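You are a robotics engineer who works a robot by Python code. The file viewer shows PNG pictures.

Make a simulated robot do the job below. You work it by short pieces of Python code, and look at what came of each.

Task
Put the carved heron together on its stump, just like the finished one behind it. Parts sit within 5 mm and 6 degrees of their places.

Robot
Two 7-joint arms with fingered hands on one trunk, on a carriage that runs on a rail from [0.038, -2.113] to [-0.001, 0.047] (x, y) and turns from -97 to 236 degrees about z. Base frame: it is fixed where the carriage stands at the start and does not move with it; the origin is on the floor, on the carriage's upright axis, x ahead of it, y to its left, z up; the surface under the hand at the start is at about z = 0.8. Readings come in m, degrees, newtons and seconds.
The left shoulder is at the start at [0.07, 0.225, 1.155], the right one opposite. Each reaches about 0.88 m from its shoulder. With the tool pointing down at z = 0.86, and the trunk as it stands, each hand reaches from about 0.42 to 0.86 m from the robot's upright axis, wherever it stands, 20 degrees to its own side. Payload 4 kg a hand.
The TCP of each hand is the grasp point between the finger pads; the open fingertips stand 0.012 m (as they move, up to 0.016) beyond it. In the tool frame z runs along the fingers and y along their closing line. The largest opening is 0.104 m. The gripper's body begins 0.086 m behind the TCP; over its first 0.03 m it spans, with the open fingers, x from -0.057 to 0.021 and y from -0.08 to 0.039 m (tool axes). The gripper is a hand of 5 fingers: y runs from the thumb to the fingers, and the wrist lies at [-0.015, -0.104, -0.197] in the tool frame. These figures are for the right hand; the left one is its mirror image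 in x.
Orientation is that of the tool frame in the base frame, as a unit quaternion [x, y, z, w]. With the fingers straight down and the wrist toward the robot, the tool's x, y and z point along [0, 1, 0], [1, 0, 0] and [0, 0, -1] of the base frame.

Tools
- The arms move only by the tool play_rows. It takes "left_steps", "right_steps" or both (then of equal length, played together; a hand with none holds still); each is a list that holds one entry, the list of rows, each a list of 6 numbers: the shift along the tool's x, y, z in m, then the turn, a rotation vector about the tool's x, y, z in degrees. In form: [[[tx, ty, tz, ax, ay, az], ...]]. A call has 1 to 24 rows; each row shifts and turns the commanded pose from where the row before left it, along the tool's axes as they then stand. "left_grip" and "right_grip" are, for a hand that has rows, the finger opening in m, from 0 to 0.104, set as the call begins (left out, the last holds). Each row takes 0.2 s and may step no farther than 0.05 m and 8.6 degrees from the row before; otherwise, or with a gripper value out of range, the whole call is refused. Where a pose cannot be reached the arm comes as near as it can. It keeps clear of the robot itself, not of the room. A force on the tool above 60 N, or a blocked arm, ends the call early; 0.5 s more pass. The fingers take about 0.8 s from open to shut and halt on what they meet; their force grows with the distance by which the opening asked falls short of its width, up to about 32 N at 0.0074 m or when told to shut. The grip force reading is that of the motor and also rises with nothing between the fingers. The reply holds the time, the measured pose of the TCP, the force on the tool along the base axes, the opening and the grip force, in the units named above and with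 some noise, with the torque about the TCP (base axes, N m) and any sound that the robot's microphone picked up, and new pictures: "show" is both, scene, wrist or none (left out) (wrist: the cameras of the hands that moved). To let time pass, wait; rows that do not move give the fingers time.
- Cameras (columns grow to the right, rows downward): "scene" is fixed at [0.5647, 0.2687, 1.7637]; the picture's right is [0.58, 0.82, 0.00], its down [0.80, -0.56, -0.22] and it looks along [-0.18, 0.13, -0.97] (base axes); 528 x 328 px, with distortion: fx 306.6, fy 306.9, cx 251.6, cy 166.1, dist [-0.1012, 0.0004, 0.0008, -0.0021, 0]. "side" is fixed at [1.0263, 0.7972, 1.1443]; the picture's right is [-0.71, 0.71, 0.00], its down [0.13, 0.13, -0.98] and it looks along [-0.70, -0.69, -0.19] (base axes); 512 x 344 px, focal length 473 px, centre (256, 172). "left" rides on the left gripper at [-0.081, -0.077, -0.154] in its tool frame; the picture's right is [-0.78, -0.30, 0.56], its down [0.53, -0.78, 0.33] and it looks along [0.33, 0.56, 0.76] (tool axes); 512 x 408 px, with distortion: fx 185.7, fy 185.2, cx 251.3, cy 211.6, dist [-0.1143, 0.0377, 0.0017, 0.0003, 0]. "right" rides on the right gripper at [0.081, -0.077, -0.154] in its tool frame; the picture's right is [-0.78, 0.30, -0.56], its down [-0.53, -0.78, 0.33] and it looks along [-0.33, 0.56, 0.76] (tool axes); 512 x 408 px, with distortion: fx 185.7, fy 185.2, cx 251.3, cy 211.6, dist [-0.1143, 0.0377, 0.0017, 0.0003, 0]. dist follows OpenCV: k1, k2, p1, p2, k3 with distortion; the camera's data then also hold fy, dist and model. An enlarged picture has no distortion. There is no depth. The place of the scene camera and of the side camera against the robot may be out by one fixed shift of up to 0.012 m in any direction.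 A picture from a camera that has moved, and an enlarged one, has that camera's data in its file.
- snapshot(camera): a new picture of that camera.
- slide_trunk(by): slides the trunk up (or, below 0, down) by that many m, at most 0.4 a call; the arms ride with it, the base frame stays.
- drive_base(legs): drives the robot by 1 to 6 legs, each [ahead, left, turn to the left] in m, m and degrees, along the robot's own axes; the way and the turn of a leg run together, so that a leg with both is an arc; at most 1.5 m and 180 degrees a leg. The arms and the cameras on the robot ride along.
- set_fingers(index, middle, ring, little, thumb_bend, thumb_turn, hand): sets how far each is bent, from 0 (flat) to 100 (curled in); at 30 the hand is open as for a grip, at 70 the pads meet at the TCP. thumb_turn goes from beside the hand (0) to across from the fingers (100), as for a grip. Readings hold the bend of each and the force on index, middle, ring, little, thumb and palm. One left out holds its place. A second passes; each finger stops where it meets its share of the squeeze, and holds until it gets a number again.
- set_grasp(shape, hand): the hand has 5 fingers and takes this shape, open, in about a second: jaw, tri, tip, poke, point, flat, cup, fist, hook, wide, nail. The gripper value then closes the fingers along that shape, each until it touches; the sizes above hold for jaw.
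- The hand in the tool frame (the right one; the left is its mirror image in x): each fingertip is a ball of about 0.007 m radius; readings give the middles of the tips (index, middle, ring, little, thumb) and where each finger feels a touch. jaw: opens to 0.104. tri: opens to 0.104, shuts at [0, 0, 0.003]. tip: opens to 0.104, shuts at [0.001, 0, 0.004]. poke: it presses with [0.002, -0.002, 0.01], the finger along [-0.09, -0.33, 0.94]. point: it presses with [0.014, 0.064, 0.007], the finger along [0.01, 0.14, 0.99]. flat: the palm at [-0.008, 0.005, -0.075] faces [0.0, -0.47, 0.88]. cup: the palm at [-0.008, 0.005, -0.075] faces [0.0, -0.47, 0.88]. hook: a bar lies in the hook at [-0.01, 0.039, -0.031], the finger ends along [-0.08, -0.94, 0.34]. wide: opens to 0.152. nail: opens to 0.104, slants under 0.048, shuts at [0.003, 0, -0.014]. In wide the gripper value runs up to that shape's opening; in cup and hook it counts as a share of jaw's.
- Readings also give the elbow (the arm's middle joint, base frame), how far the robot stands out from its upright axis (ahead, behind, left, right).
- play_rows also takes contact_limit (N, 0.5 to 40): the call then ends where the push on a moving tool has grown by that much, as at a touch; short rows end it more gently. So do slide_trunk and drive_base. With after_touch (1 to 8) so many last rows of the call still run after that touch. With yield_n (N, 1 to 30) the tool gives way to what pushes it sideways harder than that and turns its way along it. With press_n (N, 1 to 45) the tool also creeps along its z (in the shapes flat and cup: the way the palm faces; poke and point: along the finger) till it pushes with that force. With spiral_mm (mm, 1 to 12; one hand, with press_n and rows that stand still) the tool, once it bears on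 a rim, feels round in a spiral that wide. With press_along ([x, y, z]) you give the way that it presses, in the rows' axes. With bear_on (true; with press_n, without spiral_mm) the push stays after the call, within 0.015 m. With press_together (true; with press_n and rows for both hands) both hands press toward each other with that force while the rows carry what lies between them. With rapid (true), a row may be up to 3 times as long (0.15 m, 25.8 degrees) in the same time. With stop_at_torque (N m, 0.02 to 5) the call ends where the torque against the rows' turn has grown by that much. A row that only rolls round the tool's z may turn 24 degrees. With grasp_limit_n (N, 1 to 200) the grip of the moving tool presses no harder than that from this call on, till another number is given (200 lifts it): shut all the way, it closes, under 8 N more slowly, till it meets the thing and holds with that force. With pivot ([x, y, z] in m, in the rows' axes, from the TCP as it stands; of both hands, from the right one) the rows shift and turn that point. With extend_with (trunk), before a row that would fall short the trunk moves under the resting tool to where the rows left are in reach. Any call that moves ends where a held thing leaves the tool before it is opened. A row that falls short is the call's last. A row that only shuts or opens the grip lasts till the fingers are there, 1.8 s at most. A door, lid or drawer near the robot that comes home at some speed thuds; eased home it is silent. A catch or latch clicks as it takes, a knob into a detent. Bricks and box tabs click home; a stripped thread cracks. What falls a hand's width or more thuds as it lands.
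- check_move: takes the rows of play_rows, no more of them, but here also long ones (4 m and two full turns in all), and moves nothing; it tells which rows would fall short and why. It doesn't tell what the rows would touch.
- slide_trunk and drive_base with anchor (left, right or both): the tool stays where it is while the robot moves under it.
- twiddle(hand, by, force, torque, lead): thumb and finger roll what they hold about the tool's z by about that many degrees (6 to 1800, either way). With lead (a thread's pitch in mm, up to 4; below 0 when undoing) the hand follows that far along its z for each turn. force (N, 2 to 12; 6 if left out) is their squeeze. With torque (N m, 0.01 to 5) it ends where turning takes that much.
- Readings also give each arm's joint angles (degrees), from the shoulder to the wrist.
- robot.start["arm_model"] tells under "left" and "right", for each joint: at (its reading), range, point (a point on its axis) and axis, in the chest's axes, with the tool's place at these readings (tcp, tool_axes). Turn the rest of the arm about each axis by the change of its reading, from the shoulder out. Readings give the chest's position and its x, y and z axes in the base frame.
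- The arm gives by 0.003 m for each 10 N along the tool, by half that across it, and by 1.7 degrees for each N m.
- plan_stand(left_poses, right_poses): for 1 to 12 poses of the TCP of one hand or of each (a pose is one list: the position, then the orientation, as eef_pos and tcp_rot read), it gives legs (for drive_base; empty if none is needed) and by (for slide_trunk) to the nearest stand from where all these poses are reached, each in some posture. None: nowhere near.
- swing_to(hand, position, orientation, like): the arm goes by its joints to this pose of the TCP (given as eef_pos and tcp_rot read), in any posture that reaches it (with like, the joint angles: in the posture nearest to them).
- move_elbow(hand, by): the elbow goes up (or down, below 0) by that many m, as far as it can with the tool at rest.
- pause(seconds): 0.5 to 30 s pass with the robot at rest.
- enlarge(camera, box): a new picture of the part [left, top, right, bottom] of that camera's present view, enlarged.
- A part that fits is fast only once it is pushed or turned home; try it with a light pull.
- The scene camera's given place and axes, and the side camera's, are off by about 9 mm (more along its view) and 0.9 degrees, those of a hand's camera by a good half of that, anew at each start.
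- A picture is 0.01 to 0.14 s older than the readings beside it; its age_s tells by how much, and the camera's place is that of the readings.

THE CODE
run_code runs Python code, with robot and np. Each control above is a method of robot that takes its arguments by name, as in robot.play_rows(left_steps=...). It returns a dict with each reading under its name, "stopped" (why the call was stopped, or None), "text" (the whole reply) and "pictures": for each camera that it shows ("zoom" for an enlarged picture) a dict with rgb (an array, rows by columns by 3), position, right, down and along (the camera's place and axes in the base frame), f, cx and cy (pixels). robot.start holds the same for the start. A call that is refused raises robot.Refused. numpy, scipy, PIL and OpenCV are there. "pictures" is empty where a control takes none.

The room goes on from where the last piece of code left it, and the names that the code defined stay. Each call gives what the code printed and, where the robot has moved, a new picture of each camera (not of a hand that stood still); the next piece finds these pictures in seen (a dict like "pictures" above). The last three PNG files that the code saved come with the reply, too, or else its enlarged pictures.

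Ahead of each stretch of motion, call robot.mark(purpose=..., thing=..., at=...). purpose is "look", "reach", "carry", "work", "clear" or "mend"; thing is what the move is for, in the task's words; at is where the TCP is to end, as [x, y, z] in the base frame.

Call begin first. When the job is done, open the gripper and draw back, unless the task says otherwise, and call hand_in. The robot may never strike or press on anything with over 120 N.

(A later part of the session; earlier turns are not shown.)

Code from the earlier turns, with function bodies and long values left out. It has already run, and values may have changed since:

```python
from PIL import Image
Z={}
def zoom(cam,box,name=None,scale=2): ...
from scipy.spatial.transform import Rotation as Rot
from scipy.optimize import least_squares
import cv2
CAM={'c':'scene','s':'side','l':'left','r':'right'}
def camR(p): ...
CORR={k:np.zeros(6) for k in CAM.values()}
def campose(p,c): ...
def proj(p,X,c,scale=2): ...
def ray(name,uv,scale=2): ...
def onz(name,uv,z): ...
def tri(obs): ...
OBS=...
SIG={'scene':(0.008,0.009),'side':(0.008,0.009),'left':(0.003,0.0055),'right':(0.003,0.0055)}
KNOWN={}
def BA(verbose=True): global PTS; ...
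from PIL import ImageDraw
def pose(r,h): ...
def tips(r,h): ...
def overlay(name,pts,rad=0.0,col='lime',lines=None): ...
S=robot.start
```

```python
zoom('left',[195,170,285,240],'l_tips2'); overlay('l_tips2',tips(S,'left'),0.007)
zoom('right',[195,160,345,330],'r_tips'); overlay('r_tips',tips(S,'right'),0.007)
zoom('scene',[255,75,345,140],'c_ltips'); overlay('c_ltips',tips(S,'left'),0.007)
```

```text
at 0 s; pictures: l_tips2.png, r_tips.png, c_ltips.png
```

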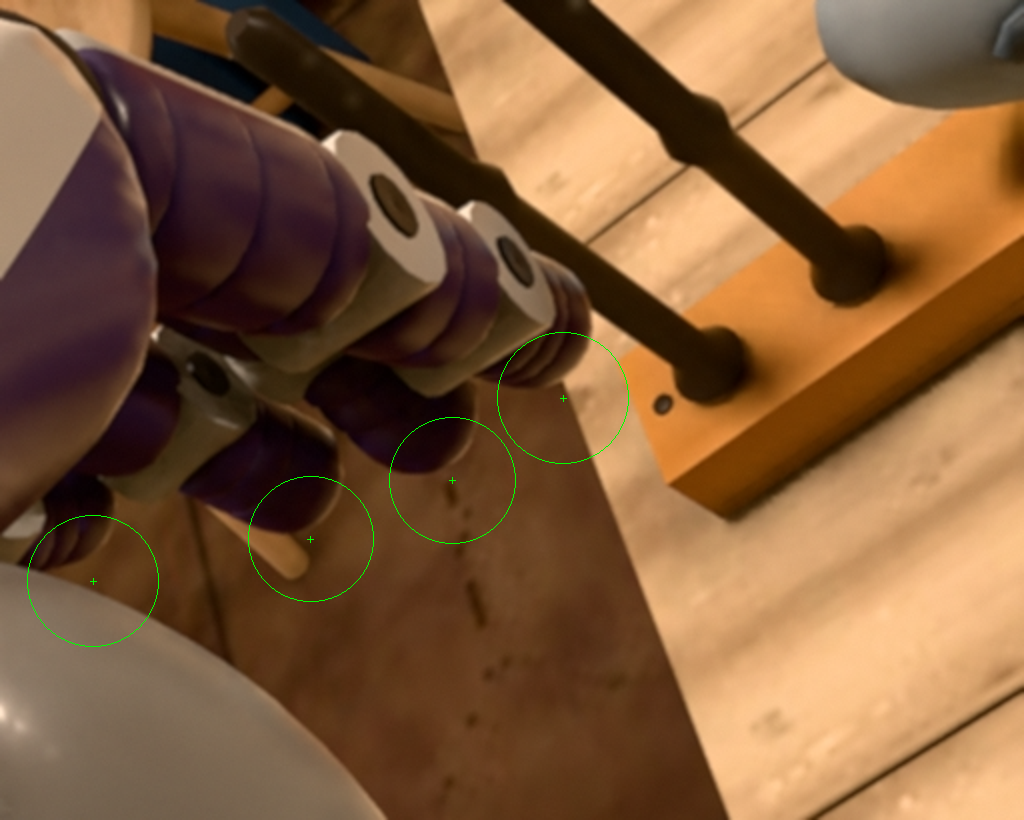

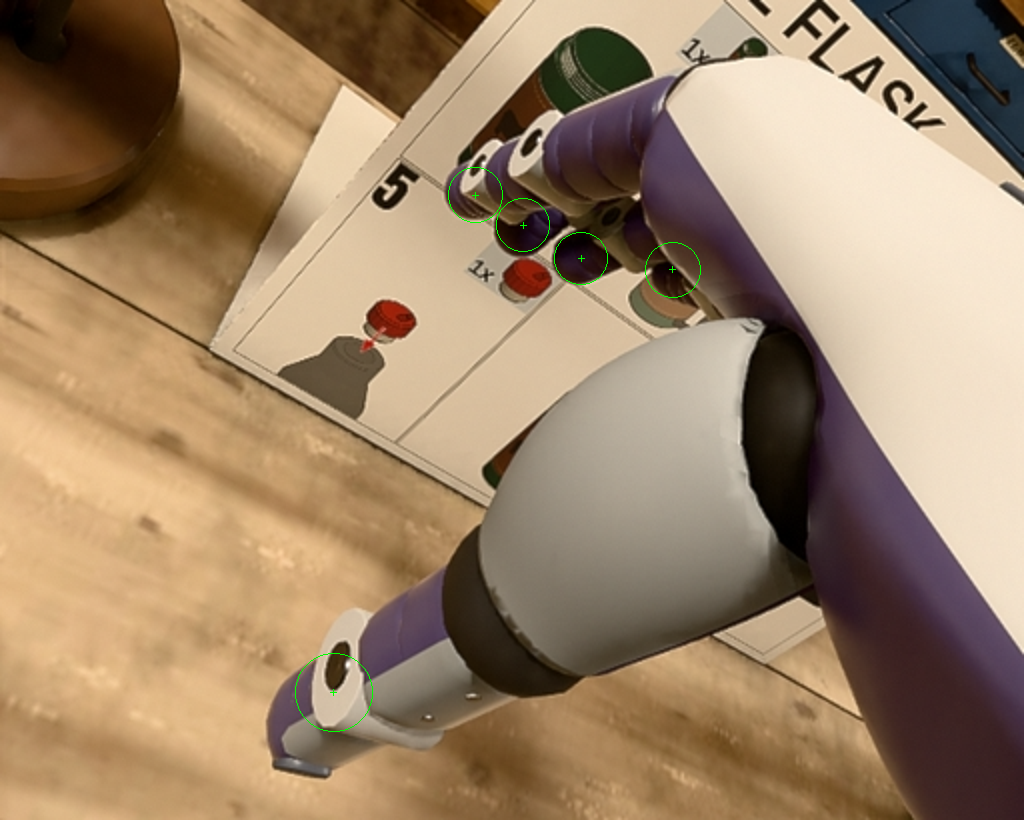

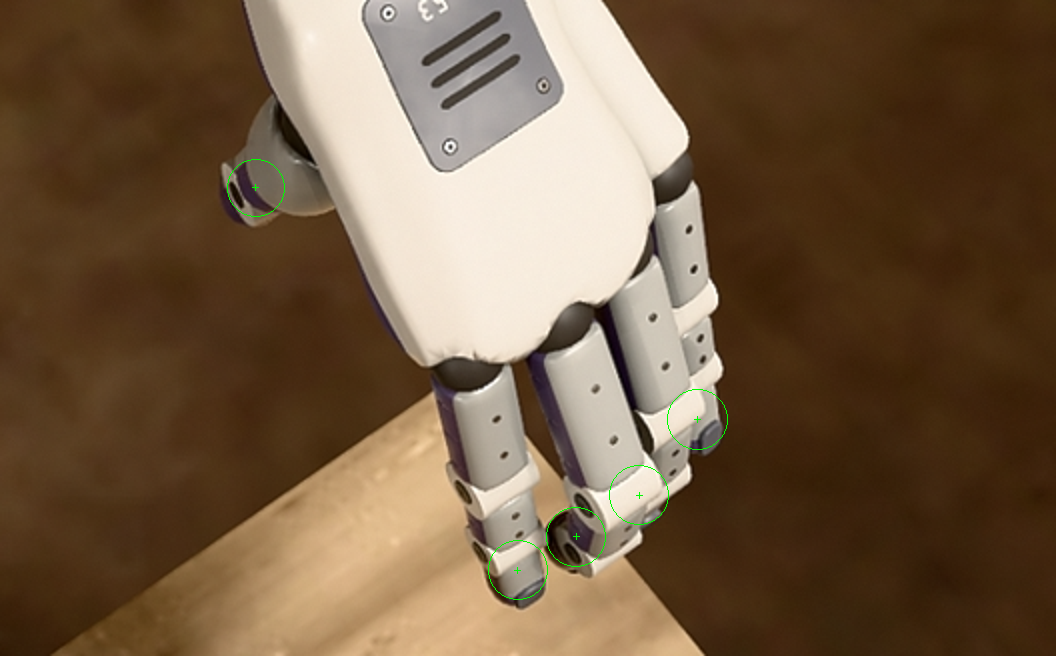

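```python
TL=tips(S,'left'); TR=tips(S,'right')
for n,X,o in [('Li',TL[0],{'s_ltips':(181,600),'l_tips2':(530,326),'c_ltips':(514,574)}),
 ('Lm',TL[1],{'s_ltips':(320,626),'l_tips2':(413,411)}),
 ('Lr',TL[2],{'s_ltips':(461,592),'l_tips2':(281,469)}),
 ('Ll',TL[3],{'s_ltips':(624,413),'l_tips2':(50,505),'c_ltips':(692,425)}),
 ('Lt',TL[4],{'s_ltips':(684,537),'l_tips':(645,708),'c_ltips':(250,195)}),
 ('Ri',TR[0],{'s_rtips':(232,576),'r_tips':(474,194)}),
 ('Rm',TR[1],{'r_tips':(521,226)}),('Rr',TR[2],{'r_tips':(580,259)}),
 ('Rt',TR[4],{'s_rtips':(872,501),'r_tips':(310,722)})]:
    OBS[n]=o; KNOWN[n]=(X,0.0008)
OBS['longTop']['l_tips2']=(243,32)
OBS['shortFoot']={'c_legs':(576,255),'l_tips2':(850,266)}
OBS['longFoot']={'c_legs':(679,175),'l_tips2':(712,365)}
SIG={'scene':(0.010,0.010),'side':(0.012,0.010),'left':(0.004,0.006),'right':(0.004,0.006)}
BA()
```

```text
scene [ -3.4266   1.5161 -11.7748] [-0.2027 -0.8153 -0.2932]
side [  4.1634   7.406  -13.4689] [-0.3117 -0.2488  0.1552]
left [ 1.4366  7.0525 -1.1063] [ 0.3884 -0.2032 -0.3191]
right [ 1.7626  0.5018 12.9997] [ 0.0736 -0.6989 -0.4539]
Hup [0.447  0.3581 0.8642] sd [0.8 0.7 0.8] {'c_stump': (0, -1), 'l_stump': (0, 0), 's_legs': (-1, 0)}
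Hlo [0.4336 0.3227 0.8391] sd [0.9 0.8 1.6] {'c_stump': (1, 0), 'l_stump': (1, 0)}
shortTop [0.6109 0.517  0.9798] sd [0.8 0.7 0.9] {'c_legs': (-2, 1), 's_legs': (-2, 0), 'l_legs': (-4, 2)}
longTop [0.6095 0.5624 1.0042] sd [0.9 0.7 0.9] {'c_legs': (-3, -1), 's_legs': (1, 2), 'l_tips2': (-2, -2)}
sockA [0.6069 0.4618 0.9137] sd [0.9 0.7 0.8] {'c_legs': (0, 1), 'l_legs': (1, -3), 's_legs': (4, 1)}
sockB [0.6182 0.4626 0.9131] sd [0.9 0.7 0.9] {'c_legs': (0, -1), 'l_legs': (0, 0), 's_legs': (-1, 0)}
sockC [0.6188 0.4452 0.9139] sd [0.8 0.7 0.8] {'c_legs': (1, -1), 'l_legs': (0, 1), 's_legs': (-1, 0)}
sockD [0.6075 0.4445 0.9142] sd [0.8 0.7 0.8] {'c_legs': (0, 1), 'l_legs': (1, -1), 's_legs': (2, 0)}
tail [0.6155 0.3128 0.8492] sd [0.9 0.8 1.2] {'c_legs': (1, 1), 'l_legs': (1, 0), 'r_neck': (0, 0)}
beak [0.5303 0.2064 0.9374] sd [0.6 0.6 0.7] {'c_model': (0, 1), 'r_neck': (0, 1), 'l_model': (0, 1), 's_neck': (-2, 0)}
screw [0.6167 0.2356 0.828 ] sd [0.9 0.9 0.9] {'c_model': (0, 0), 's_neck': (0, 0), 'l_model': (0, 0)}
mtail [0.7742 0.3347 0.9996] sd [0.8 0.8 1. ] {'c_model': (1, 0), 's_model_up': (0, -1), 'r_model': (0, 1), 'l_model': (0, 0)}
rackA [0.5902 0.5865 0.8273] sd [1.4 1.2 2.1] {'c_legs': (0, 0), 'l_legs': (0, 0)}
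rackB [0.6334 0.5881 0.8263] sd [1.5 1.2 2.1] {'c_legs': (0, 0), 'l_legs': (0, 0)}
rackC [0.6392 0.1882 0.8269] sd [0.9 0.8 0.9] {'c_model': (0, 0), 'r_neck': (1, 0), 's_neck': (0, 0)}
rackD [0.5945 0.1869 0.8271] sd [1.  0.9 1.6] {'r_neck': (0, -2), 'l_model': (5, 1)}
eyeR [0.5929 0.216  0.9489] sd [0.6 0.6 0.6] {'s_neck': (0, 0), 'l_model': (-2, 0), 'r_neck': (0, 1)}
Li [0.4292 0.487  1.0828] sd [0.5 0.4 0.4] {'s_ltips': (3, -1), 'l_tips2': (2, -1), 'c_ltips': (0, 1)}
Lm [0.4309 0.5048 1.0811] sd [0.5 0.4 0.4] {'s_ltips': (1, -1), 'l_tips2': (2, 0)}
Lr [0.4313 0.521  1.0858] sd [0.5 0.4 0.4] {'s_ltips': (-2, 0), 'l_tips2': (-1, 2)}
Ll [0.4281 0.5366 1.1057] sd [0.5 0.5 0.4] {'s_ltips': (-2, 0), 'l_tips2': (0, 2), 'c_ltips': (1, 0)}
Lt [0.3111 0.4931 1.0836] sd [0.6 0.5 0.5] {'s_ltips': (0, 1), 'l_tips': (-1, -3), 'c_ltips': (-1, -3)}
Ri [0.6776 0.0853 1.0455] sd [0.6 0.6 0.6] {'s_rtips': (-1, -1), 'r_tips': (-2, 1)}
Rm [0.6796 0.0691 1.0448] sd [0.7 0.6 0.7] {'r_tips': (0, 0)}
Rr [0.6794 0.0514 1.0483] sd [0.7 0.6 0.7] {'r_tips': (0, 0)}
Rt [0.5607 0.08   1.0468] sd [0.5 0.5 0.6] {'s_rtips': (1, 1), 'r_tips': (2, -1)}
shortFoot [0.6127 0.5178 0.8293] sd [1.3 0.9 1.7] {'c_legs': (0, 0), 'l_tips2': (0, 0)}
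longFoot [0.6112 0.5622 0.8304] sd [1.4 1.  1.8] {'c_legs': (-1, 1), 'l_tips2': (-1, 0)}
at 0 s; pictures: none, as the robot has not moved
```

```python
zoom('side',[215,250,325,330],'s_body')
print('peg1',onz('s_legs',(218,591),0.8275),onz('l_legs',(578,400),0.8275))
print('peg2',onz('s_legs',(120,546),0.8275),onz('l_legs',(680,332),0.8275))
o={'s_model_low':(424,452),'r_model':(325,582),'c_model':(614,455),'l_model':(388,573)}
print('m short foot',tri(o))
o={'r_model':(380,650),'c_model':(543,496),'l_model':(464,560)}
print('m long foot',tri(o))
print('m short knee',tri({'s_model_low':(408,218),'r_model':(347,492),'l_model':(345,445)}))
print('m long knee',tri({'s_model_low':(346,192),'r_model':(424,548),'l_model':(421,378)}))
print('m neck base',tri({'s_model_up':(226,408),'r_model':(585,338)}))
print('short knee',tri({'s_legs':(477,432),'l_legs':(262,442)}), 'long knee',tri({'s_legs':(643,390),'l_tips2':(478,198)}))
print('neck base',tri({'s_neck':(356,572),'l_model':(682,718)}))
zoom('side',[20,25,90,75],'s_mhead')
zoom('scene',[215,228,275,275],'c_neck')
```

```text
peg1 [0.6124 0.4332 0.8275] [0.6125 0.4345 0.8275]
peg2 [0.6133 0.3953 0.8275] [0.6114 0.3965 0.8275]
m short foot [0.7761 0.2518 0.8679]
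m long foot [0.776  0.2146 0.8444]
m short knee [0.7757 0.2517 0.9385]
m long knee [0.7768 0.2136 0.9376]
m neck base [0.7755 0.1922 1.0673]
short knee [0.6111 0.5174 0.9028] long knee [0.611  0.5629 0.9281]
neck base [0.6174 0.2088 0.8313]
at 0 s; pictures: s_body.png, s_mhead.png, c_neck.png
```

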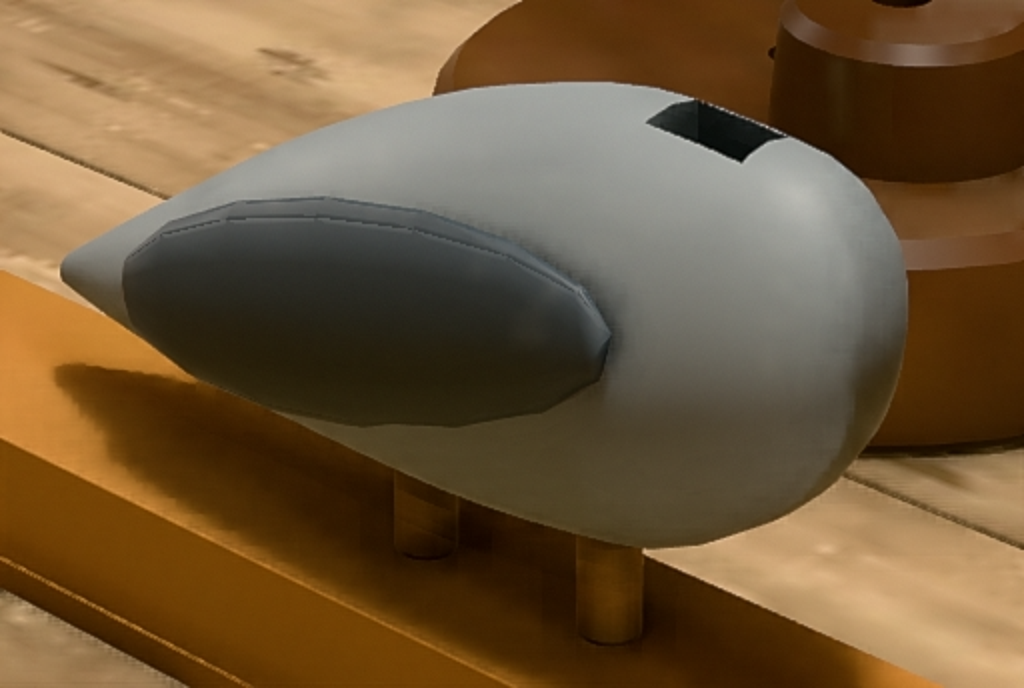

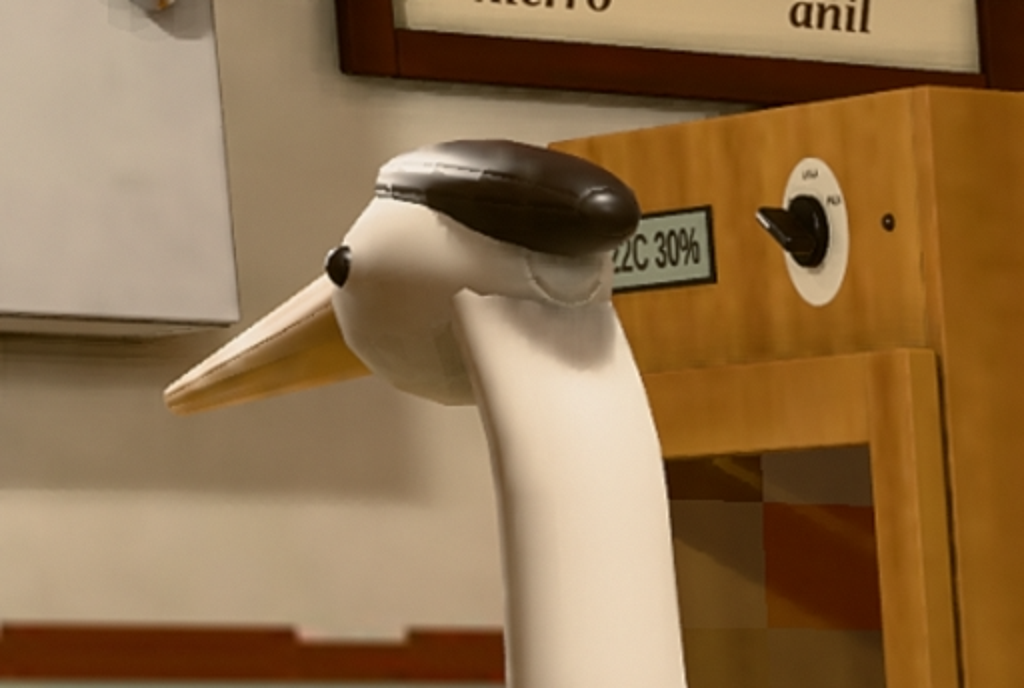

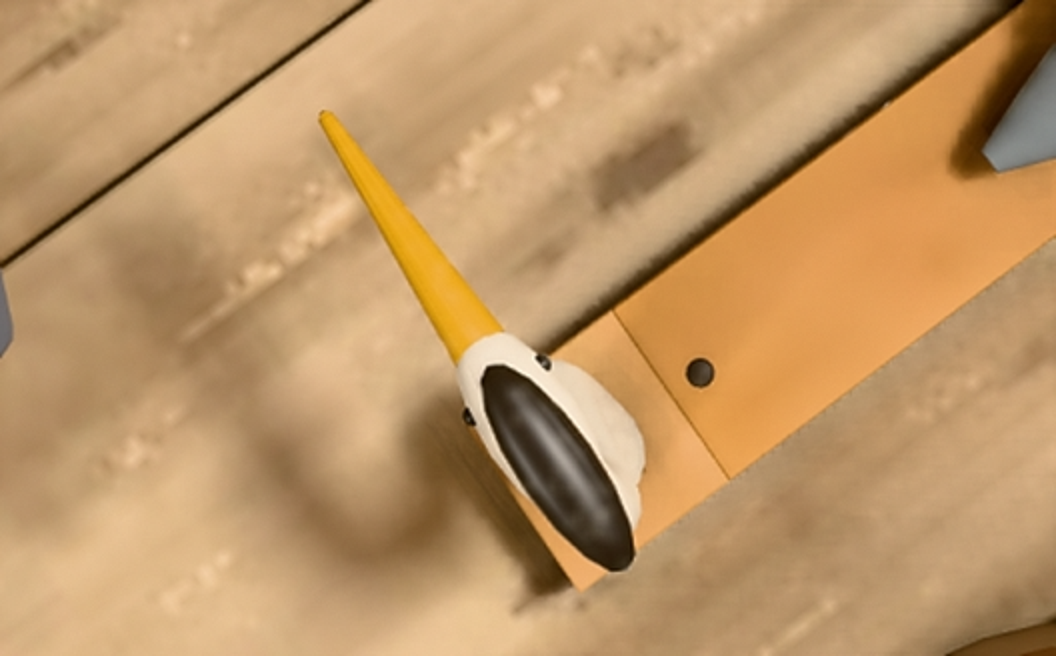

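```python
AM=robot.start['arm_model']
def fk(h,q,full=False):
    m=AM[h]; R=np.eye(3); t=np.zeros(3); P=[]
    for i in range(7):
        a=np.array(m['axis'][i]); a=a/np.linalg.norm(a); p=np.array(m['point'][i])
        P.append(R@p+t)
        Ri=Rot.from_rotvec(a*np.radians(q[i]-m['at'][i])).as_matrix()
        t=R@(p-Ri@p)+t; R=R@Ri
    T=R@np.array(m['tcp'])+t; Rt=R@np.array(m['tool_axes']).T
    return (T,Rt,P) if full else (T,Rt)
R0=np.array([[0,1,0],[1,0,0],[0,0,-1.]])
def Rz(a): return Rot.from_euler('z',a,degrees=True).as_matrix()
def Ryaw(a): return Rz(a)@R0
def ik(h,p,R,chest,q0,head=0,w=0.02):
    rg=np.array(AM[h]['range']); mid=rg.mean(1); half=(rg[:,1]-rg[:,0])/2
    pc=Rz(-head)@(np.array(p)-chest); Rc=Rz(-head)@R
    def res(q):
        T,Rt=fk(h,q)
        return np.concatenate([(T-pc)*100,Rot.from_matrix(Rt@Rc.T).as_rotvec()*20,w*((q-mid)/half)**5*10,(q-q0)*1e-4])
    s=least_squares(res,np.clip(q0,rg[:,0]+.1,rg[:,1]-.1),bounds=(rg[:,0],rg[:,1]),max_nfev=60)
    r=res(s.x); marg=np.min(np.minimum(s.x-rg[:,0],rg[:,1]-s.x))
    return s.x,np.linalg.norm(r[:3])*10,np.degrees(np.linalg.norm(r[3:6])/20),marg
rng=np.random.default_rng(0)
def best(h,p,R,chest,head=0,n=6):
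    rg=np.array(AM[h]['range']); out=[]
    for k in range(n):
        q0=np.array(AM[h]['at']) if k==0 else rng.uniform(rg[:,0]*.8,rg[:,1]*.8)
        q,e,er,m=ik(h,p,R,chest,q0,head)
        if e<1.5 and er<1: out.append((round(m),np.round(q).astype(int).tolist()))
    return sorted(out,reverse=True)[:2]
for dz in [0,0.15,0.28]:
    ch=np.array([0,0,1.1557+dz])
    print('dz',dz)
    print(' pick yaw0',best('left',[0.613,0.415,0.885],Ryaw(0),ch))
    print(' pick yaw180',best('left',[0.613,0.415,0.885],Ryaw(180),ch))
    print(' place 158',best('left',[0.44,0.34,1.04],Ryaw(158),ch))
    print(' place -22',best('left',[0.44,0.34,1.04],Ryaw(-22),ch))
```

```text
dz 0
 pick yaw0 [(13, [-53, 129, 18, 91, 86, -18, 44]), (11, [106, -12, 124, 91, -63, -55, -95])]
 pick yaw180 []
 place 158 [(7, [-43, 140, 35, 96, -50, 106, 10]), (1, [137, -21, 146, 96, 11, 82, -51])]
 place -22 [(18, [14, 97, -2, 126, 93, -60, 16]), (18, [1, 90, 15, 126, 90, -67, 16])]
dz 0.15
 pick yaw0 [(65, [45, 59, -63, 79, 54, -39, 28]), (62, [25, 46, -25, 79, 44, -53, 11])]
 pick yaw180 []
 place 158 [(13, [106, 49, -124, 96, -69, 102, 19])]
 place -22 [(17, [45, 91, -59, 127, 69, -43, 22]), (17, [-12, 75, 7, 127, 67, -58, 14])]
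dz 0.28
 pick yaw0 [(55, [44, 47, -75, 57, 56, -21, 25]), (55, [42, 46, -71, 57, 56, -23, 23])]
 pick yaw180 []
 place 158 [(20, [84, 46, -116, 87, -81, 95, 18])]
 place -22 [(27, [11, 78, -42, 117, 49, -34, 25]), (27, [-12, 60, -7, 117, 52, -50, 6])]
at 0 s; pictures: none, as the robot has not moved
```

```python
from scipy.interpolate import CubicSpline, PchipInterpolator
from scipy.spatial.transform import Slerp
LAST=robot.start
CMD={'left':pose(LAST,'left'),'right':pose(LAST,'right')}
def rows_from(p0,Rs0,poses):
    rows=[]; p,R=np.array(p0),Rs0
    for q,Q in poses:
        rows.append([float(x) for x in np.concatenate([R.T@(q-p),np.degrees(Rot.from_matrix(R.T@Q).as_rotvec())])]); p,R=q,Q
    return rows
def path(start,wps,n=None,v=0.04,w=7.5,ease=True):
    P=np.array([start[0]]+[np.array(a,float) for a,b in wps]); Rs=[start[1]]+[b for a,b in wps]
    seg=[max(np.linalg.norm(P[i+1]-P[i])/v,np.degrees(Rot.from_matrix(Rs[i].T@Rs[i+1]).magnitude())/w,1e-3) for i in range(len(wps))]
    s=np.concatenate([[0],np.cumsum(seg)])
    f=PchipInterpolator(s,P) if len(wps)>1 else (lambda u:P[0]+(P[1]-P[0])*u/s[-1])
    sl=Slerp(s,Rot.from_matrix(Rs))
    if n is None: n=max(2,int(np.ceil(s[-1]+(1.5 if ease else 0))))
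    wt=np.ones(n)
    if ease and n>=4: wt[0]=0.5; wt[-1]=0.3; wt[-2]=0.7
    u=np.minimum(np.cumsum(wt)/wt.sum()*s[-1],s[-1])
    return [(np.array(f(x)),sl(x).as_matrix()) for x in u]
def show(r,h='left'):
    p,R=pose(r,h)
    print('t',r['time'],'stopped',r['stopped'],'pos',p,'rot err vs cmd',np.round(np.degrees(Rot.from_matrix(R@CMD[h][1].T).as_rotvec()),2),'cmd',CMD[h][0])
    print('  F',r[h+'_wrist_force'],'T',r[h+'_torque'],'gap',r[h+'_finger_gap'],'gf',r[h+'_finger_force'],'ff',r[h+'_finger forces'])
    print('  q',r[h+'_joint angles'],'elbow',r[h+'_elbow'],'chest',r['chest position'])
def go(wps,h='left',grip=None,n=None,v=0.04,w=7.5,ease=True,hold=0,**kw):
    global LAST
    ps=path(CMD[h],wps,n,v,w,ease); rows=rows_from(*CMD[h],ps)+[[0.]*6]*hold
    a={h+'_steps':[rows]}
    if grip is not None: a[h+'_grip']=grip
    r=robot.play_rows(**a,**kw); LAST=r
    CMD[h]=ps[-1] if not r['stopped'] else pose(r,h)
    show(r,h); return r
def chk(wps,h='left',start=None,**kw):
    ps=path(start or CMD[h],wps,**kw); rows=rows_from(*(start or CMD[h]),ps)
    r=robot.check_move(**{h+'_steps':[rows]}); print(len(rows),r['text']); return r
legL=np.array([0.6105,0.5625]); legS=np.array([0.6115,0.5174])
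chk([([0.50,0.53,1.075],R0),([legL[0]-0.001,legL[1]-0.0025,1.03],R0),([legL[0]-0.001,legL[1]-0.0025,0.973],R0)])
robot.mark(purpose='reach',thing='long leg',at=[0.6095,0.560,0.973])
r=go([([0.53,0.538,1.072],R0),([legL[0]-0.001,legL[1]-0.0025,1.025],R0)],grip=0.045)
print(r['text'])
```

```text
10 every row is in reach
left fingertips at the last pose, as now bent (base frame): [[0.668, 0.554, 0.97], [0.669, 0.571, 0.969], [0.67, 0.588, 0.973], [0.667, 0.603, 0.992], [0.551, 0.56, 0.971]]
t 2.2 stopped None pos [0.6109 0.5606 1.0253] rot err vs cmd [ 0.08  0.08 -0.16] cmd [0.6095 0.56   1.025 ]
  F [-0.3, 0.0, 0.3] T [-0.01, 0.02, -0.02] gap 0.0439 gf 0.1 ff [0.0, 0.0, 0.0, 0.1, 0.0, 0.1]
  q [-51.7, 111.9, 46.2, 69.9, 108.2, -50.9, -5.0] elbow [0.1899, 0.5366, 1.2302] chest [0.0007, -0.0005, 1.1549]
time: 2.2
left_eef_pos: [0.6109, 0.5606, 1.0253]
left_tcp_rot: [0.708, 0.706, 0.0, -0.001]
left_wrist_force: [-0.3, 0.0, 0.3]
left_torque: [-0.01, 0.02, -0.02]
left_finger_gap: 0.0439
left_finger_force: 0.1
left_shape: jaw
left_bend: [53.0, 53.0, 53.0, 52.0, 53.0, 100.0]
left_finger forces: [0.0, 0.0, 0.0, 0.1, 0.0, 0.1]
left_fingertips: [[-0.0058, 0.029, 0.0042], [0.0105, 0.0307, 0.0039], [0.0265, 0.0301, 0.0001], [0.0417, 0.0318, -0.0126], [-0.0006, -0.0304, 0.003]]
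left_joint angles: [-51.7, 111.9, 46.2, 69.9, 108.2, -50.9, -5.0]
left_elbow: [0.1899, 0.5366, 1.2302]
right_eef_pos: [0.6204, 0.0795, 1.0487]
right_tcp_rot: [0.708, 0.707, -0.001, 0.001]
right_wrist_force: [-0.3, -0.4, -0.1]
right_torque: [0.0, 0.01, 0.01]
right_finger_gap: 0.1039
right_finger_force: 0.1
right_shape: jaw
right_bend: [30.0, 30.0, 30.0, 30.0, 30.0, 97.0]
right_finger forces: [0.0, 0.1, 0.0, 0.1, 0.0, 0.0]
right_fingertips: [[0.0062, 0.0577, 0.0032], [-0.0102, 0.0596, 0.0038], [-0.0282, 0.0592, 0.0003], [-0.0427, 0.0575, -0.0188], [0.0003, -0.0589, 0.0023]]
right_joint angles: [94.4, 4.4, -80.0, 77.7, -123.2, 89.4, -109.4]
right_elbow: [0.4074, -0.2281, 1.1838]
left joints allow a turn about the tool's z of: [50.0, -120.0]
trunk travel left (down, up): [-0.65, 0.29]
robot x, y, heading: [-0.0007, 0.0015, 0.2]
stands out: [0.696, 0.228, 0.623, 2.335]
chest position: [0.0007, -0.0005, 1.1549]
chest axes: [[1.0, 0.0, -0.0002], [0.0, 1.0, 0.0], [0.0002, 0.0, 1.0]]
at 2 s; pictures: scene, left, side
```

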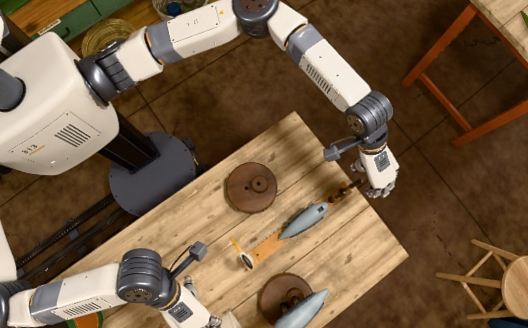

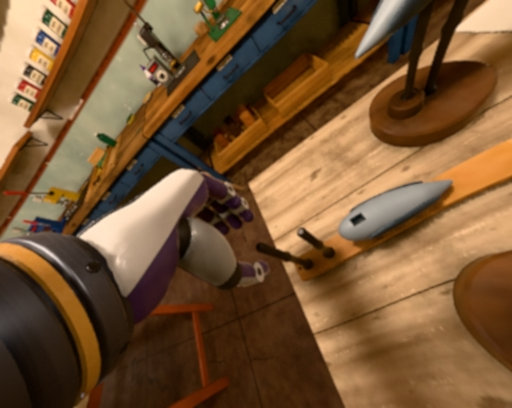

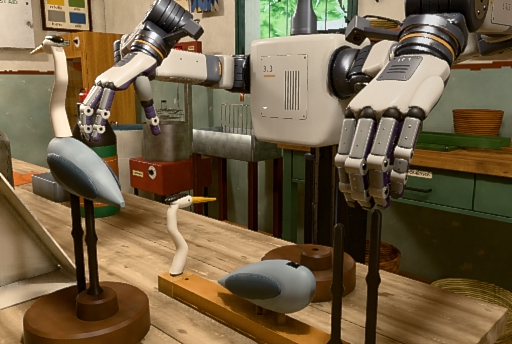

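```python
T=tips(LAST,'left')
zoom('left',[215,185,345,290],'l_a1'); overlay('l_a1',[PTS[k] for k in ['longTop','shortTop','longFoot','shortFoot','rackA','rackB']])
zoom('left',[325,165,465,250],'l_a2'); overlay('l_a2',[PTS[k] for k in ['sockA','sockB','sockC','sockD','tail']])
zoom('side',[320,165,420,232],'s_a1'); overlay('s_a1',list(T),0.007)
```

```text
at 2 s; pictures: l_a1.png, l_a2.png, s_a1.png
```

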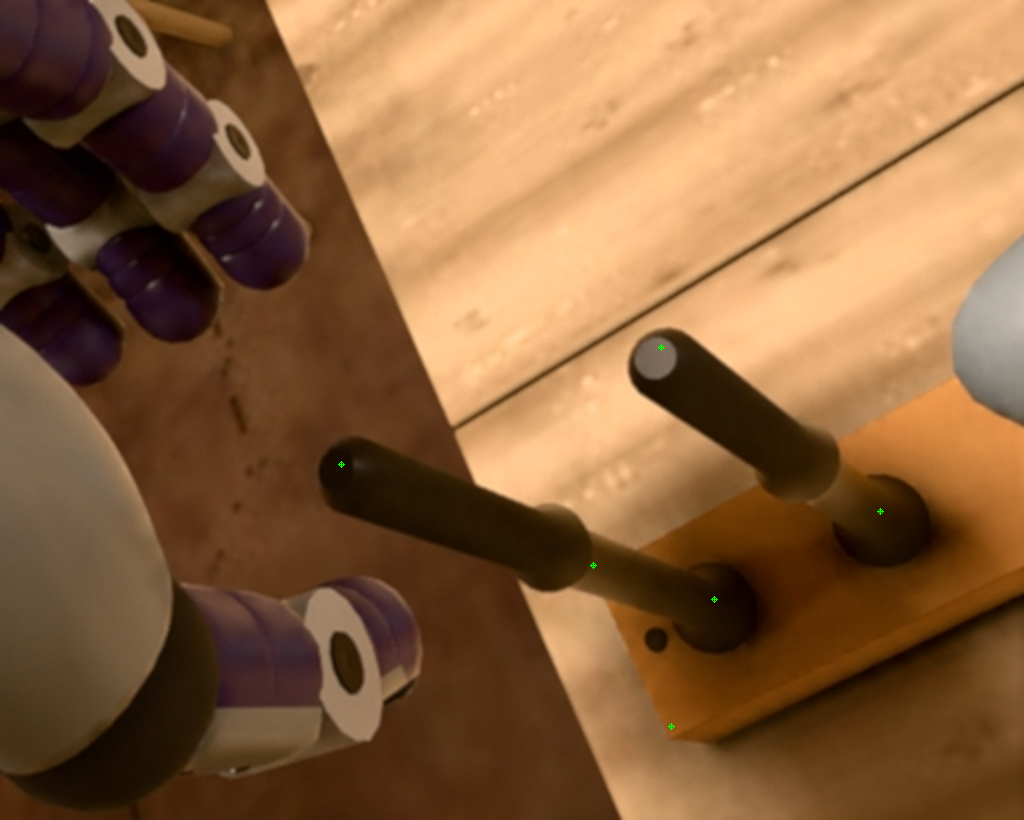

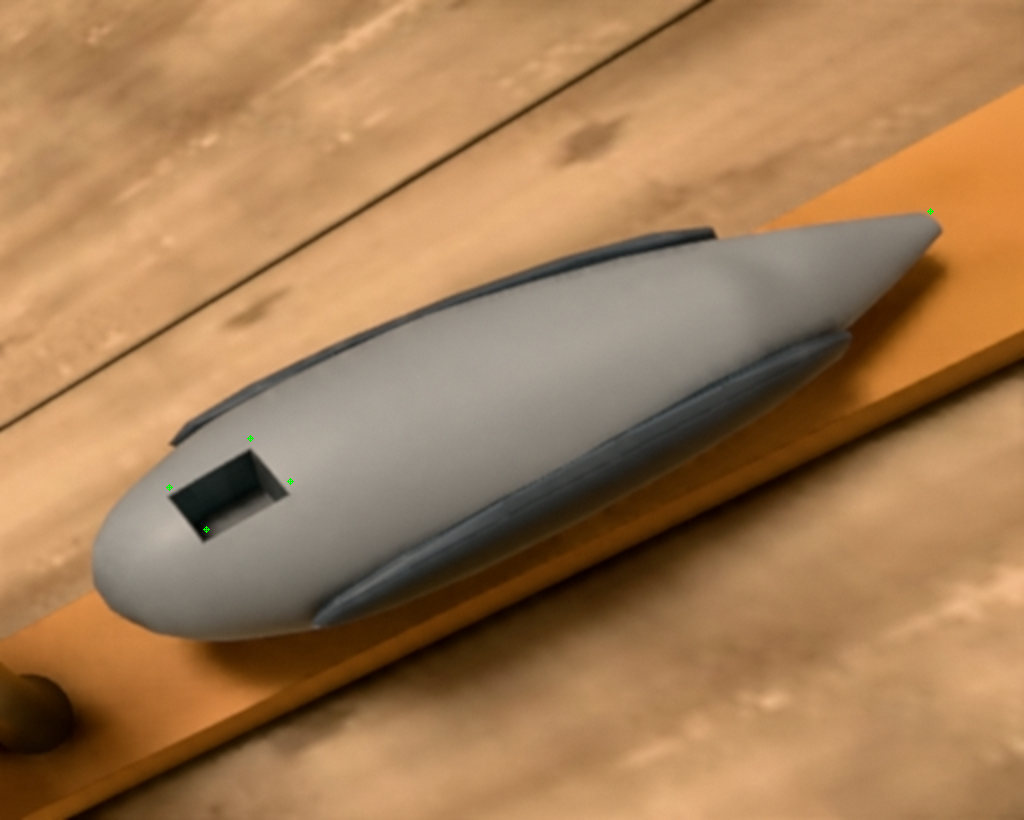

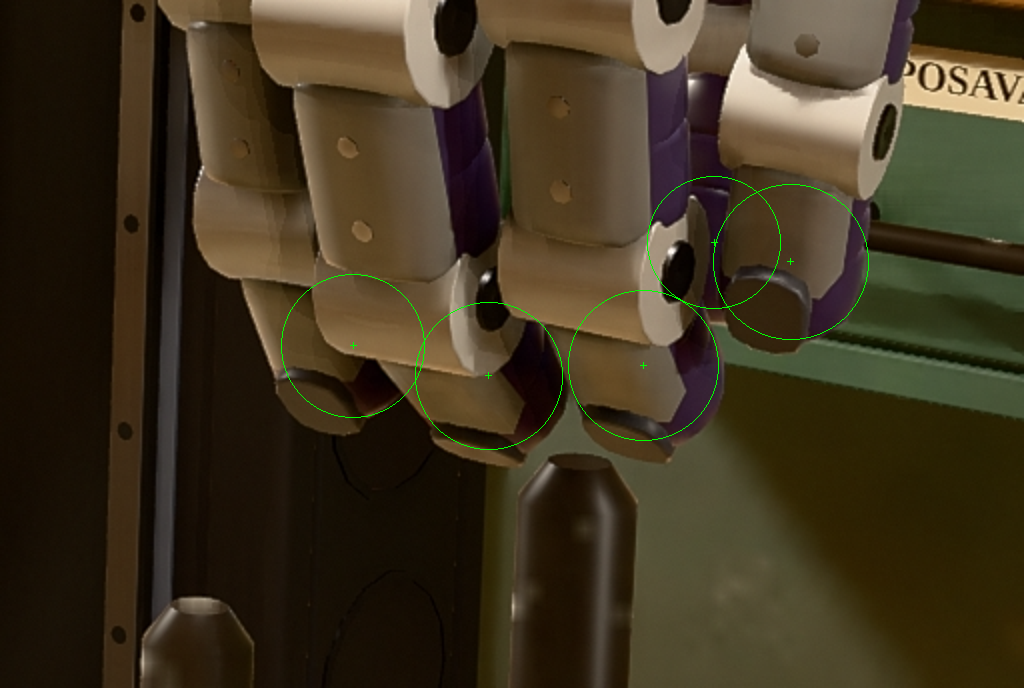

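```python
print(Z['l_a1']['position'],Z['l_a2']['position'],seen['left']['position'],Z['l_a1']['along'],Z['l_a2']['along'])
def addobs(im,d):
    for k,uv in d.items(): OBS.setdefault(k,{})[im]=uv
addobs('l_a1',{'longTop':(341,471),'shortTop':(655,358),'longFoot':(714,607),'shortFoot':(882,520),'rackA':(671,737)})
addobs('l_a2',{'sockA':(204,543),'sockB':(168,497),'sockC':(251,449),'sockD':(290,493),'tail':(932,222)})
addobs('s_a1',{'longTop':(579,462),'shortTop':(201,606)})
for n,X,o in [('Li1',T[0],{'l_a1':(260,243)}),('Lm1',T[1],{'l_a1':(171,296),'s_a1':(491,376)}),('Lr1',T[2],{'l_a1':(77,341),'s_a1':(648,371)}),('Ll1',T[3],{'s_a1':(793,262)})]:
    OBS[n]=o; KNOWN[n]=(X,0.0008)
def BA(verbose=True,only=None):
    global PTS,SHOT
    names=list(OBS); cams=list(CORR)
    key=lambda im:(im[0],)+tuple(np.round(Z[im]['position'],5))
    shots=sorted({key(im) for n in names for im in OBS[n] if im[0] in 'lr'})
    nP=24+3*len(names)
    x0=np.concatenate([np.concatenate([CORR[c] for c in cams])]+[KNOWN[n][0] if n in KNOWN else (PTS[n] if n in PTS else tri(OBS[n])) for n in names]+[np.zeros(6*len(shots))])
    byim={}
    for i,n in enumerate(names):
        for im,uv in OBS[n].items(): byim.setdefault(im,[]).append((i,n,uv))
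    def res(x,det=False):
        cs={c:x[6*i:6*i+6] for i,c in enumerate(cams)}; out=[]; D={}; XX=x[24:nP].reshape(-1,3)
        for im,L in byim.items():
            c=cs[CAM[im[0]]]
            if im[0] in 'lr': j=shots.index(key(im)); c=c+x[nP+6*j:nP+6*j+6]
            e=np.atleast_2d(proj(Z[im],XX[[l[0] for l in L]],c))-np.array([l[2] for l in L]); out.append(e.ravel()/2)
            if det:
                for l,ee in zip(L,e): D[(l[1],im)]=ee
        for i,n in enumerate(names):
            if n in KNOWN: out.append((XX[i]-KNOWN[n][0])/np.array(KNOWN[n][1]))
        for c in cams: out+= [cs[c][:3]/SIG[c][0],cs[c][3:]/SIG[c][1]]
        out.append((x[nP:].reshape(-1,6)/np.array([.0005]*3+[.0015]*3)).ravel())
        return D if det else np.concatenate(out)
    s=least_squares(res,x0,loss='soft_l1',f_scale=2.0,x_scale=0.01,max_nfev=30)
    for i,c in enumerate(cams): CORR[c]=s.x[6*i:6*i+6]
    PTS={n:s.x[24+3*i:27+3*i] for i,n in enumerate(names)}
    cov=np.linalg.inv(s.jac.T@s.jac); sd=np.sqrt(np.diag(cov))
    if verbose:
        D=res(s.x,True)
        for c in cams: print(c,CORR[c][:3]*1000,np.degrees(CORR[c][3:]))
        for i,n in enumerate(names):
            if only is None or n in only: print(n,PTS[n],'sd',np.round(sd[24+3*i:27+3*i]*1000,1),{im:tuple(np.round(D[(n,im)]).astype(int).tolist()) for im in OBS[n]})
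BA(only=['Hup','Hlo','longTop','shortTop','longFoot','shortFoot','sockA','sockB','sockC','sockD','tail','Li1','Lm1','Lr1','Ll1'])
```

```text
[0.533  0.4779 1.1798] [0.533  0.4779 1.1798] [0.533  0.4779 1.1798] [ 0.5546  0.3337 -0.7623] [ 0.5546  0.3337 -0.7623]
scene [ -1.6779   3.5958 -12.1086] [-0.0595 -0.9513 -0.3901]
side [  4.5418   7.7041 -12.8244] [-0.2786 -0.273   0.1375]
left [ 1.677   6.0891 -1.5567] [ 0.3128 -0.222  -0.425 ]
right [ 1.8441  0.6302 12.8886] [ 0.1148 -0.728  -0.4388]
Hup [0.4467 0.3579 0.8645] sd [0.7 0.6 0.8] {'c_stump': (0, 0), 'l_stump': (0, 0), 's_legs': (-1, 0)}
Hlo [0.4334 0.3225 0.8398] sd [0.8 0.7 1.6] {'c_stump': (1, 0), 'l_stump': (1, 0)}
shortTop [0.6108 0.5176 0.9799] sd [0.5 0.4 0.4] {'c_legs': (0, 1), 's_legs': (0, 0), 'l_legs': (-5, 3), 'l_a1': (1, 0), 's_a1': (-2, 0)}
longTop [0.6092 0.5621 1.0046] sd [0.5 0.4 0.4] {'c_legs': (-3, 0), 's_legs': (0, 1), 'l_tips2': (-2, -4), 'l_a1': (-1, 2), 's_a1': (0, 1)}
sockA [0.6063 0.4622 0.9138] sd [0.6 0.5 0.6] {'c_legs': (0, 0), 'l_legs': (0, -1), 's_legs': (6, 1), 'l_a2': (1, -2)}
sockB [0.6179 0.4627 0.9132] sd [0.6 0.5 0.6] {'c_legs': (1, -1), 'l_legs': (0, 1), 's_legs': (0, 0), 'l_a2': (0, 0)}
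sockC [0.6183 0.4452 0.914 ] sd [0.6 0.5 0.6] {'c_legs': (0, 0), 'l_legs': (1, 1), 's_legs': (-1, -1), 'l_a2': (0, 0)}
sockD [0.607  0.4446 0.9143] sd [0.6 0.5 0.6] {'c_legs': (0, 1), 'l_legs': (1, -1), 's_legs': (4, 0), 'l_a2': (0, -1)}
tail [0.6152 0.3129 0.8498] sd [0.7 0.6 0.9] {'c_legs': (1, 1), 'l_legs': (1, -1), 'r_neck': (-1, 0), 'l_a2': (0, 0)}
shortFoot [0.6117 0.5175 0.8301] sd [0.9 0.6 1.4] {'c_legs': (0, 0), 'l_tips2': (1, -1), 'l_a1': (-1, 0)}
longFoot [0.6105 0.5621 0.8308] sd [0.9 0.7 1.5] {'c_legs': (0, 1), 'l_tips2': (-1, 0), 'l_a1': (0, 1)}
Li1 [0.6402 0.5542 1.021 ] sd [0.6 0.5 0.7] {'l_a1': (0, 0)}
Lm1 [0.6413 0.5711 1.0213] sd [0.5 0.4 0.4] {'l_a1': (0, -1), 's_a1': (1, 0)}
Lr1 [0.6414 0.5877 1.0249] sd [0.5 0.4 0.4] {'l_a1': (0, 0), 's_a1': (0, 0)}
Ll1 [0.6428 0.6023 1.0379] sd [0.7 0.5 0.5] {'s_a1': (0, 0)}
at 2 s; pictures: none, as the robot has not moved
```

```python
robot.mark(purpose='reach',thing='long leg',at=[0.608,0.5594,0.977])
r=go([([0.6078,0.5594,0.977],R0)],n=4,grip=0.036)
r=robot.play_rows(left_steps=[[[0]*6]],left_grip=0.0,grasp_limit_n=20); LAST=r; show(r); print(r['text'])
zoom('left',[215,185,345,290],'l_b1')
zoom('side',[300,165,440,344],'s_b1')
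```

```text
t 3.4 stopped None pos [0.6081 0.5592 0.9768] rot err vs cmd [ 0.08 -0.08 -0.16] cmd [0.6078 0.5594 0.977 ]
  F [-1.0, -0.1, -0.2] T [-0.04, 0.02, -0.01] gap 0.0343 gf 0.0 ff [0.1, 0.0, 0.0, 0.0, 0.0, 0.1]
  q [-52.1, 112.2, 38.1, 72.0, 111.5, -42.4, -5.6] elbow [0.1896, 0.5371, 1.2288] chest [0.0004, -0.0008, 1.1547]
t 5.0 stopped None pos [0.6085 0.559  0.9765] rot err vs cmd [ 0.08 -0.08 -0.08] cmd [0.6078 0.5594 0.977 ]
  F [0.5, 0.1, -0.3] T [0.03, -0.05, 0.01] gap 0.006 gf 14.8 ff [7.5, 8.6, 0.0, 0.0, 10.5, 0.0]
  q [-52.1, 112.2, 38.1, 72.1, 111.3, -42.4, -5.5] elbow [0.1896, 0.5371, 1.2288] chest [0.0007, -0.0004, 1.1547]
time: 5.0
left_eef_pos: [0.6085, 0.559, 0.9765]
left_tcp_rot: [0.708, 0.707, 0.001, 0.0]
left_wrist_force: [0.5, 0.1, -0.3]
left_mean force: [0.21, 0.18, -0.06]
left_torque: [0.03, -0.05, 0.01]
left_finger_gap: 0.006
left_finger_force: 14.8
left_shape: jaw
left_bend: [70.0, 68.0, 71.0, 71.0, 68.0, 100.0]
left_finger forces: [7.5, 8.6, 0.0, 0.0, 10.5, 0.0]
left_fingertips: [[-0.0058, 0.0071, 0.003], [0.0107, 0.0106, 0.0043], [0.0271, 0.0038, -0.0005], [0.0426, 0.0062, -0.0123], [-0.0014, -0.0071, 0.0015]]
left_touch: [[-0.0018, 0.0047, 0.003], [0.008, 0.0068, 0.0046], -, -, [0.0007, -0.0025, 0.0012]]
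left_joint angles: [-52.1, 112.2, 38.1, 72.1, 111.3, -42.4, -5.5]
left_elbow: [0.1896, 0.5371, 1.2288]
right_eef_pos: [0.6203, 0.0796, 1.0486]
right_tcp_rot: [0.708, 0.707, -0.001, 0.001]
right_wrist_force: [0.2, 0.7, -0.6]
right_mean force: [0.0, 0.07, -0.03]
right_torque: [-0.02, -0.01, -0.02]
right_finger_gap: 0.1039
right_finger_force: 0.0
right_shape: jaw
right_bend: [30.0, 30.0, 30.0, 30.0, 30.0, 97.0]
right_finger forces: [0.1, 0.0, 0.0, 0.0, 0.0, 0.0]
right_fingertips: [[0.0062, 0.0577, 0.0032], [-0.0102, 0.0596, 0.0038], [-0.0282, 0.0592, 0.0003], [-0.0427, 0.0575, -0.0188], [0.0003, -0.0589, 0.0023]]
right_joint angles: [94.4, 4.4, -80.0, 77.7, -123.2, 89.4, -109.4]
right_elbow: [0.4091, -0.2309, 1.1823]
left joints allow a turn about the tool's z of: [40.0, -120.0]
trunk travel left (down, up): [-0.65, 0.29]
robot x, y, heading: [-0.0007, 0.0015, 0.2]
stands out: [0.696, 0.228, 0.622, 2.335]
chest position: [0.0007, -0.0004, 1.1547]
chest axes: [[1.0, 0.0, -0.0002], [0.0, 1.0, -0.0001], [0.0002, 0.0001, 1.0]]
at 5 s; pictures: scene, left, side, l_b1.png, s_b1.png
```

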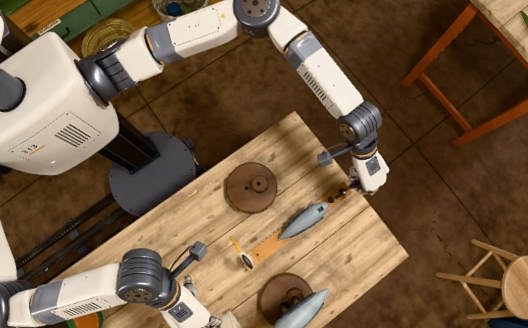

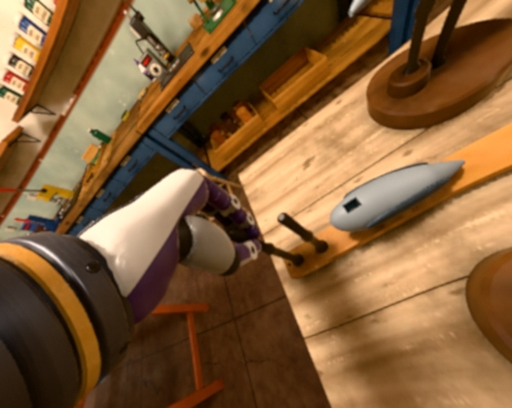

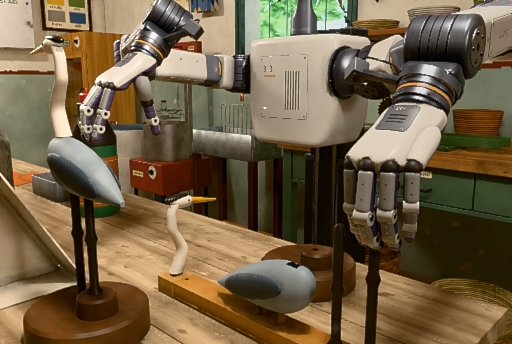

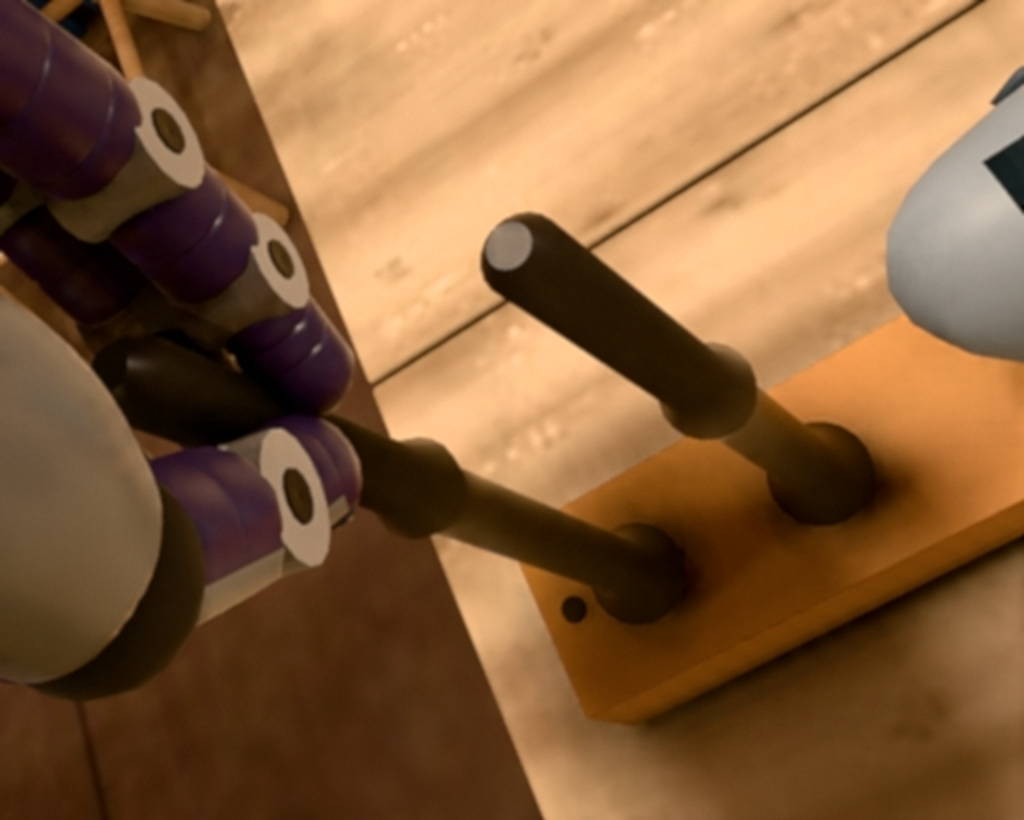

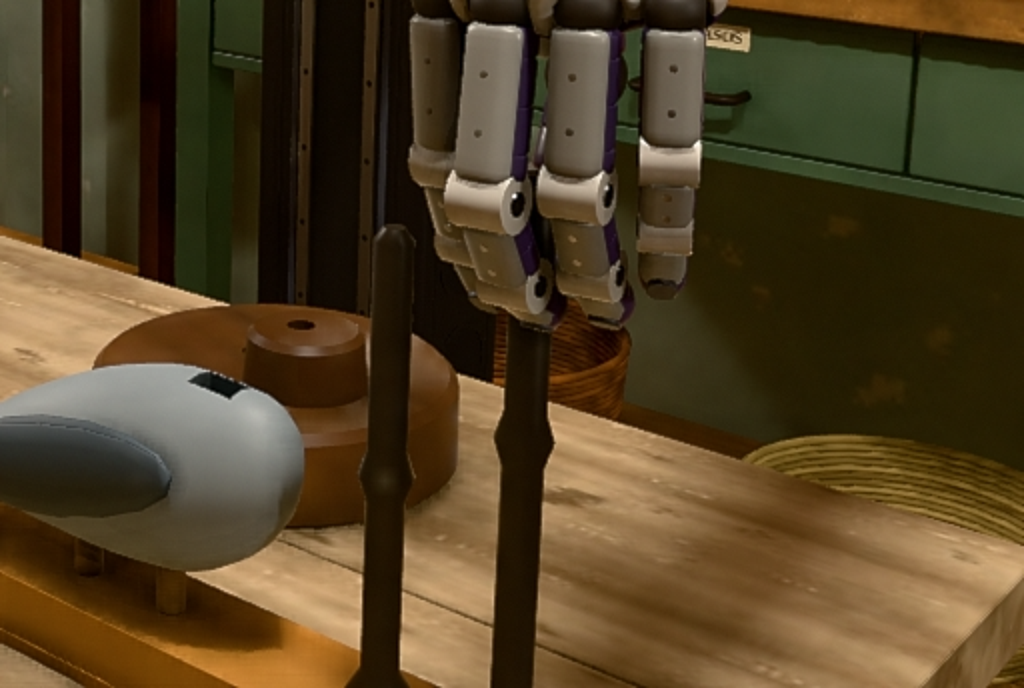

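```python
robot.mark(purpose='carry',thing='long leg',at=[0.432,0.320,0.99])
r=go([([0.6078,0.5594,1.027],R0)],n=6)
print(r['left_fingertips'],r.get('left_touch'))
zoom('left',[240,210,330,290],'l_c1')
zoom('side',[320,240,440,344],'s_c1')
```

```text
t 6.7 stopped None pos [0.6083 0.5602 1.0287] rot err vs cmd [ 0.08 -0.08 -0.08] cmd [0.6078 0.5594 1.027 ]
  F [-0.3, 0.6, 0.5] T [0.01, -0.01, 0.01] gap 0.0029 gf 16.9 ff [6.1, 10.2, 0.0, 0.0, 11.6, 0.0]
  q [-46.7, 113.1, 38.9, 70.7, 111.5, -48.9, -5.6] elbow [0.1879, 0.5336, 1.243] chest [0.0005, -0.0005, 1.1547]
[[-0.0077, 0.0049, 0.0033], [0.011, 0.0098, 0.0046], [0.027, 0.0026, -0.0002], [0.0424, 0.0056, -0.0122], [-0.0014, -0.0071, 0.0015]] [[-0.0021, 0.0037, 0.0026], [0.0077, 0.007, 0.0042], None, None, [0.0007, -0.003, 0.0017]]
at 7 s; pictures: scene, left, side, l_c1.png, s_c1.png
```

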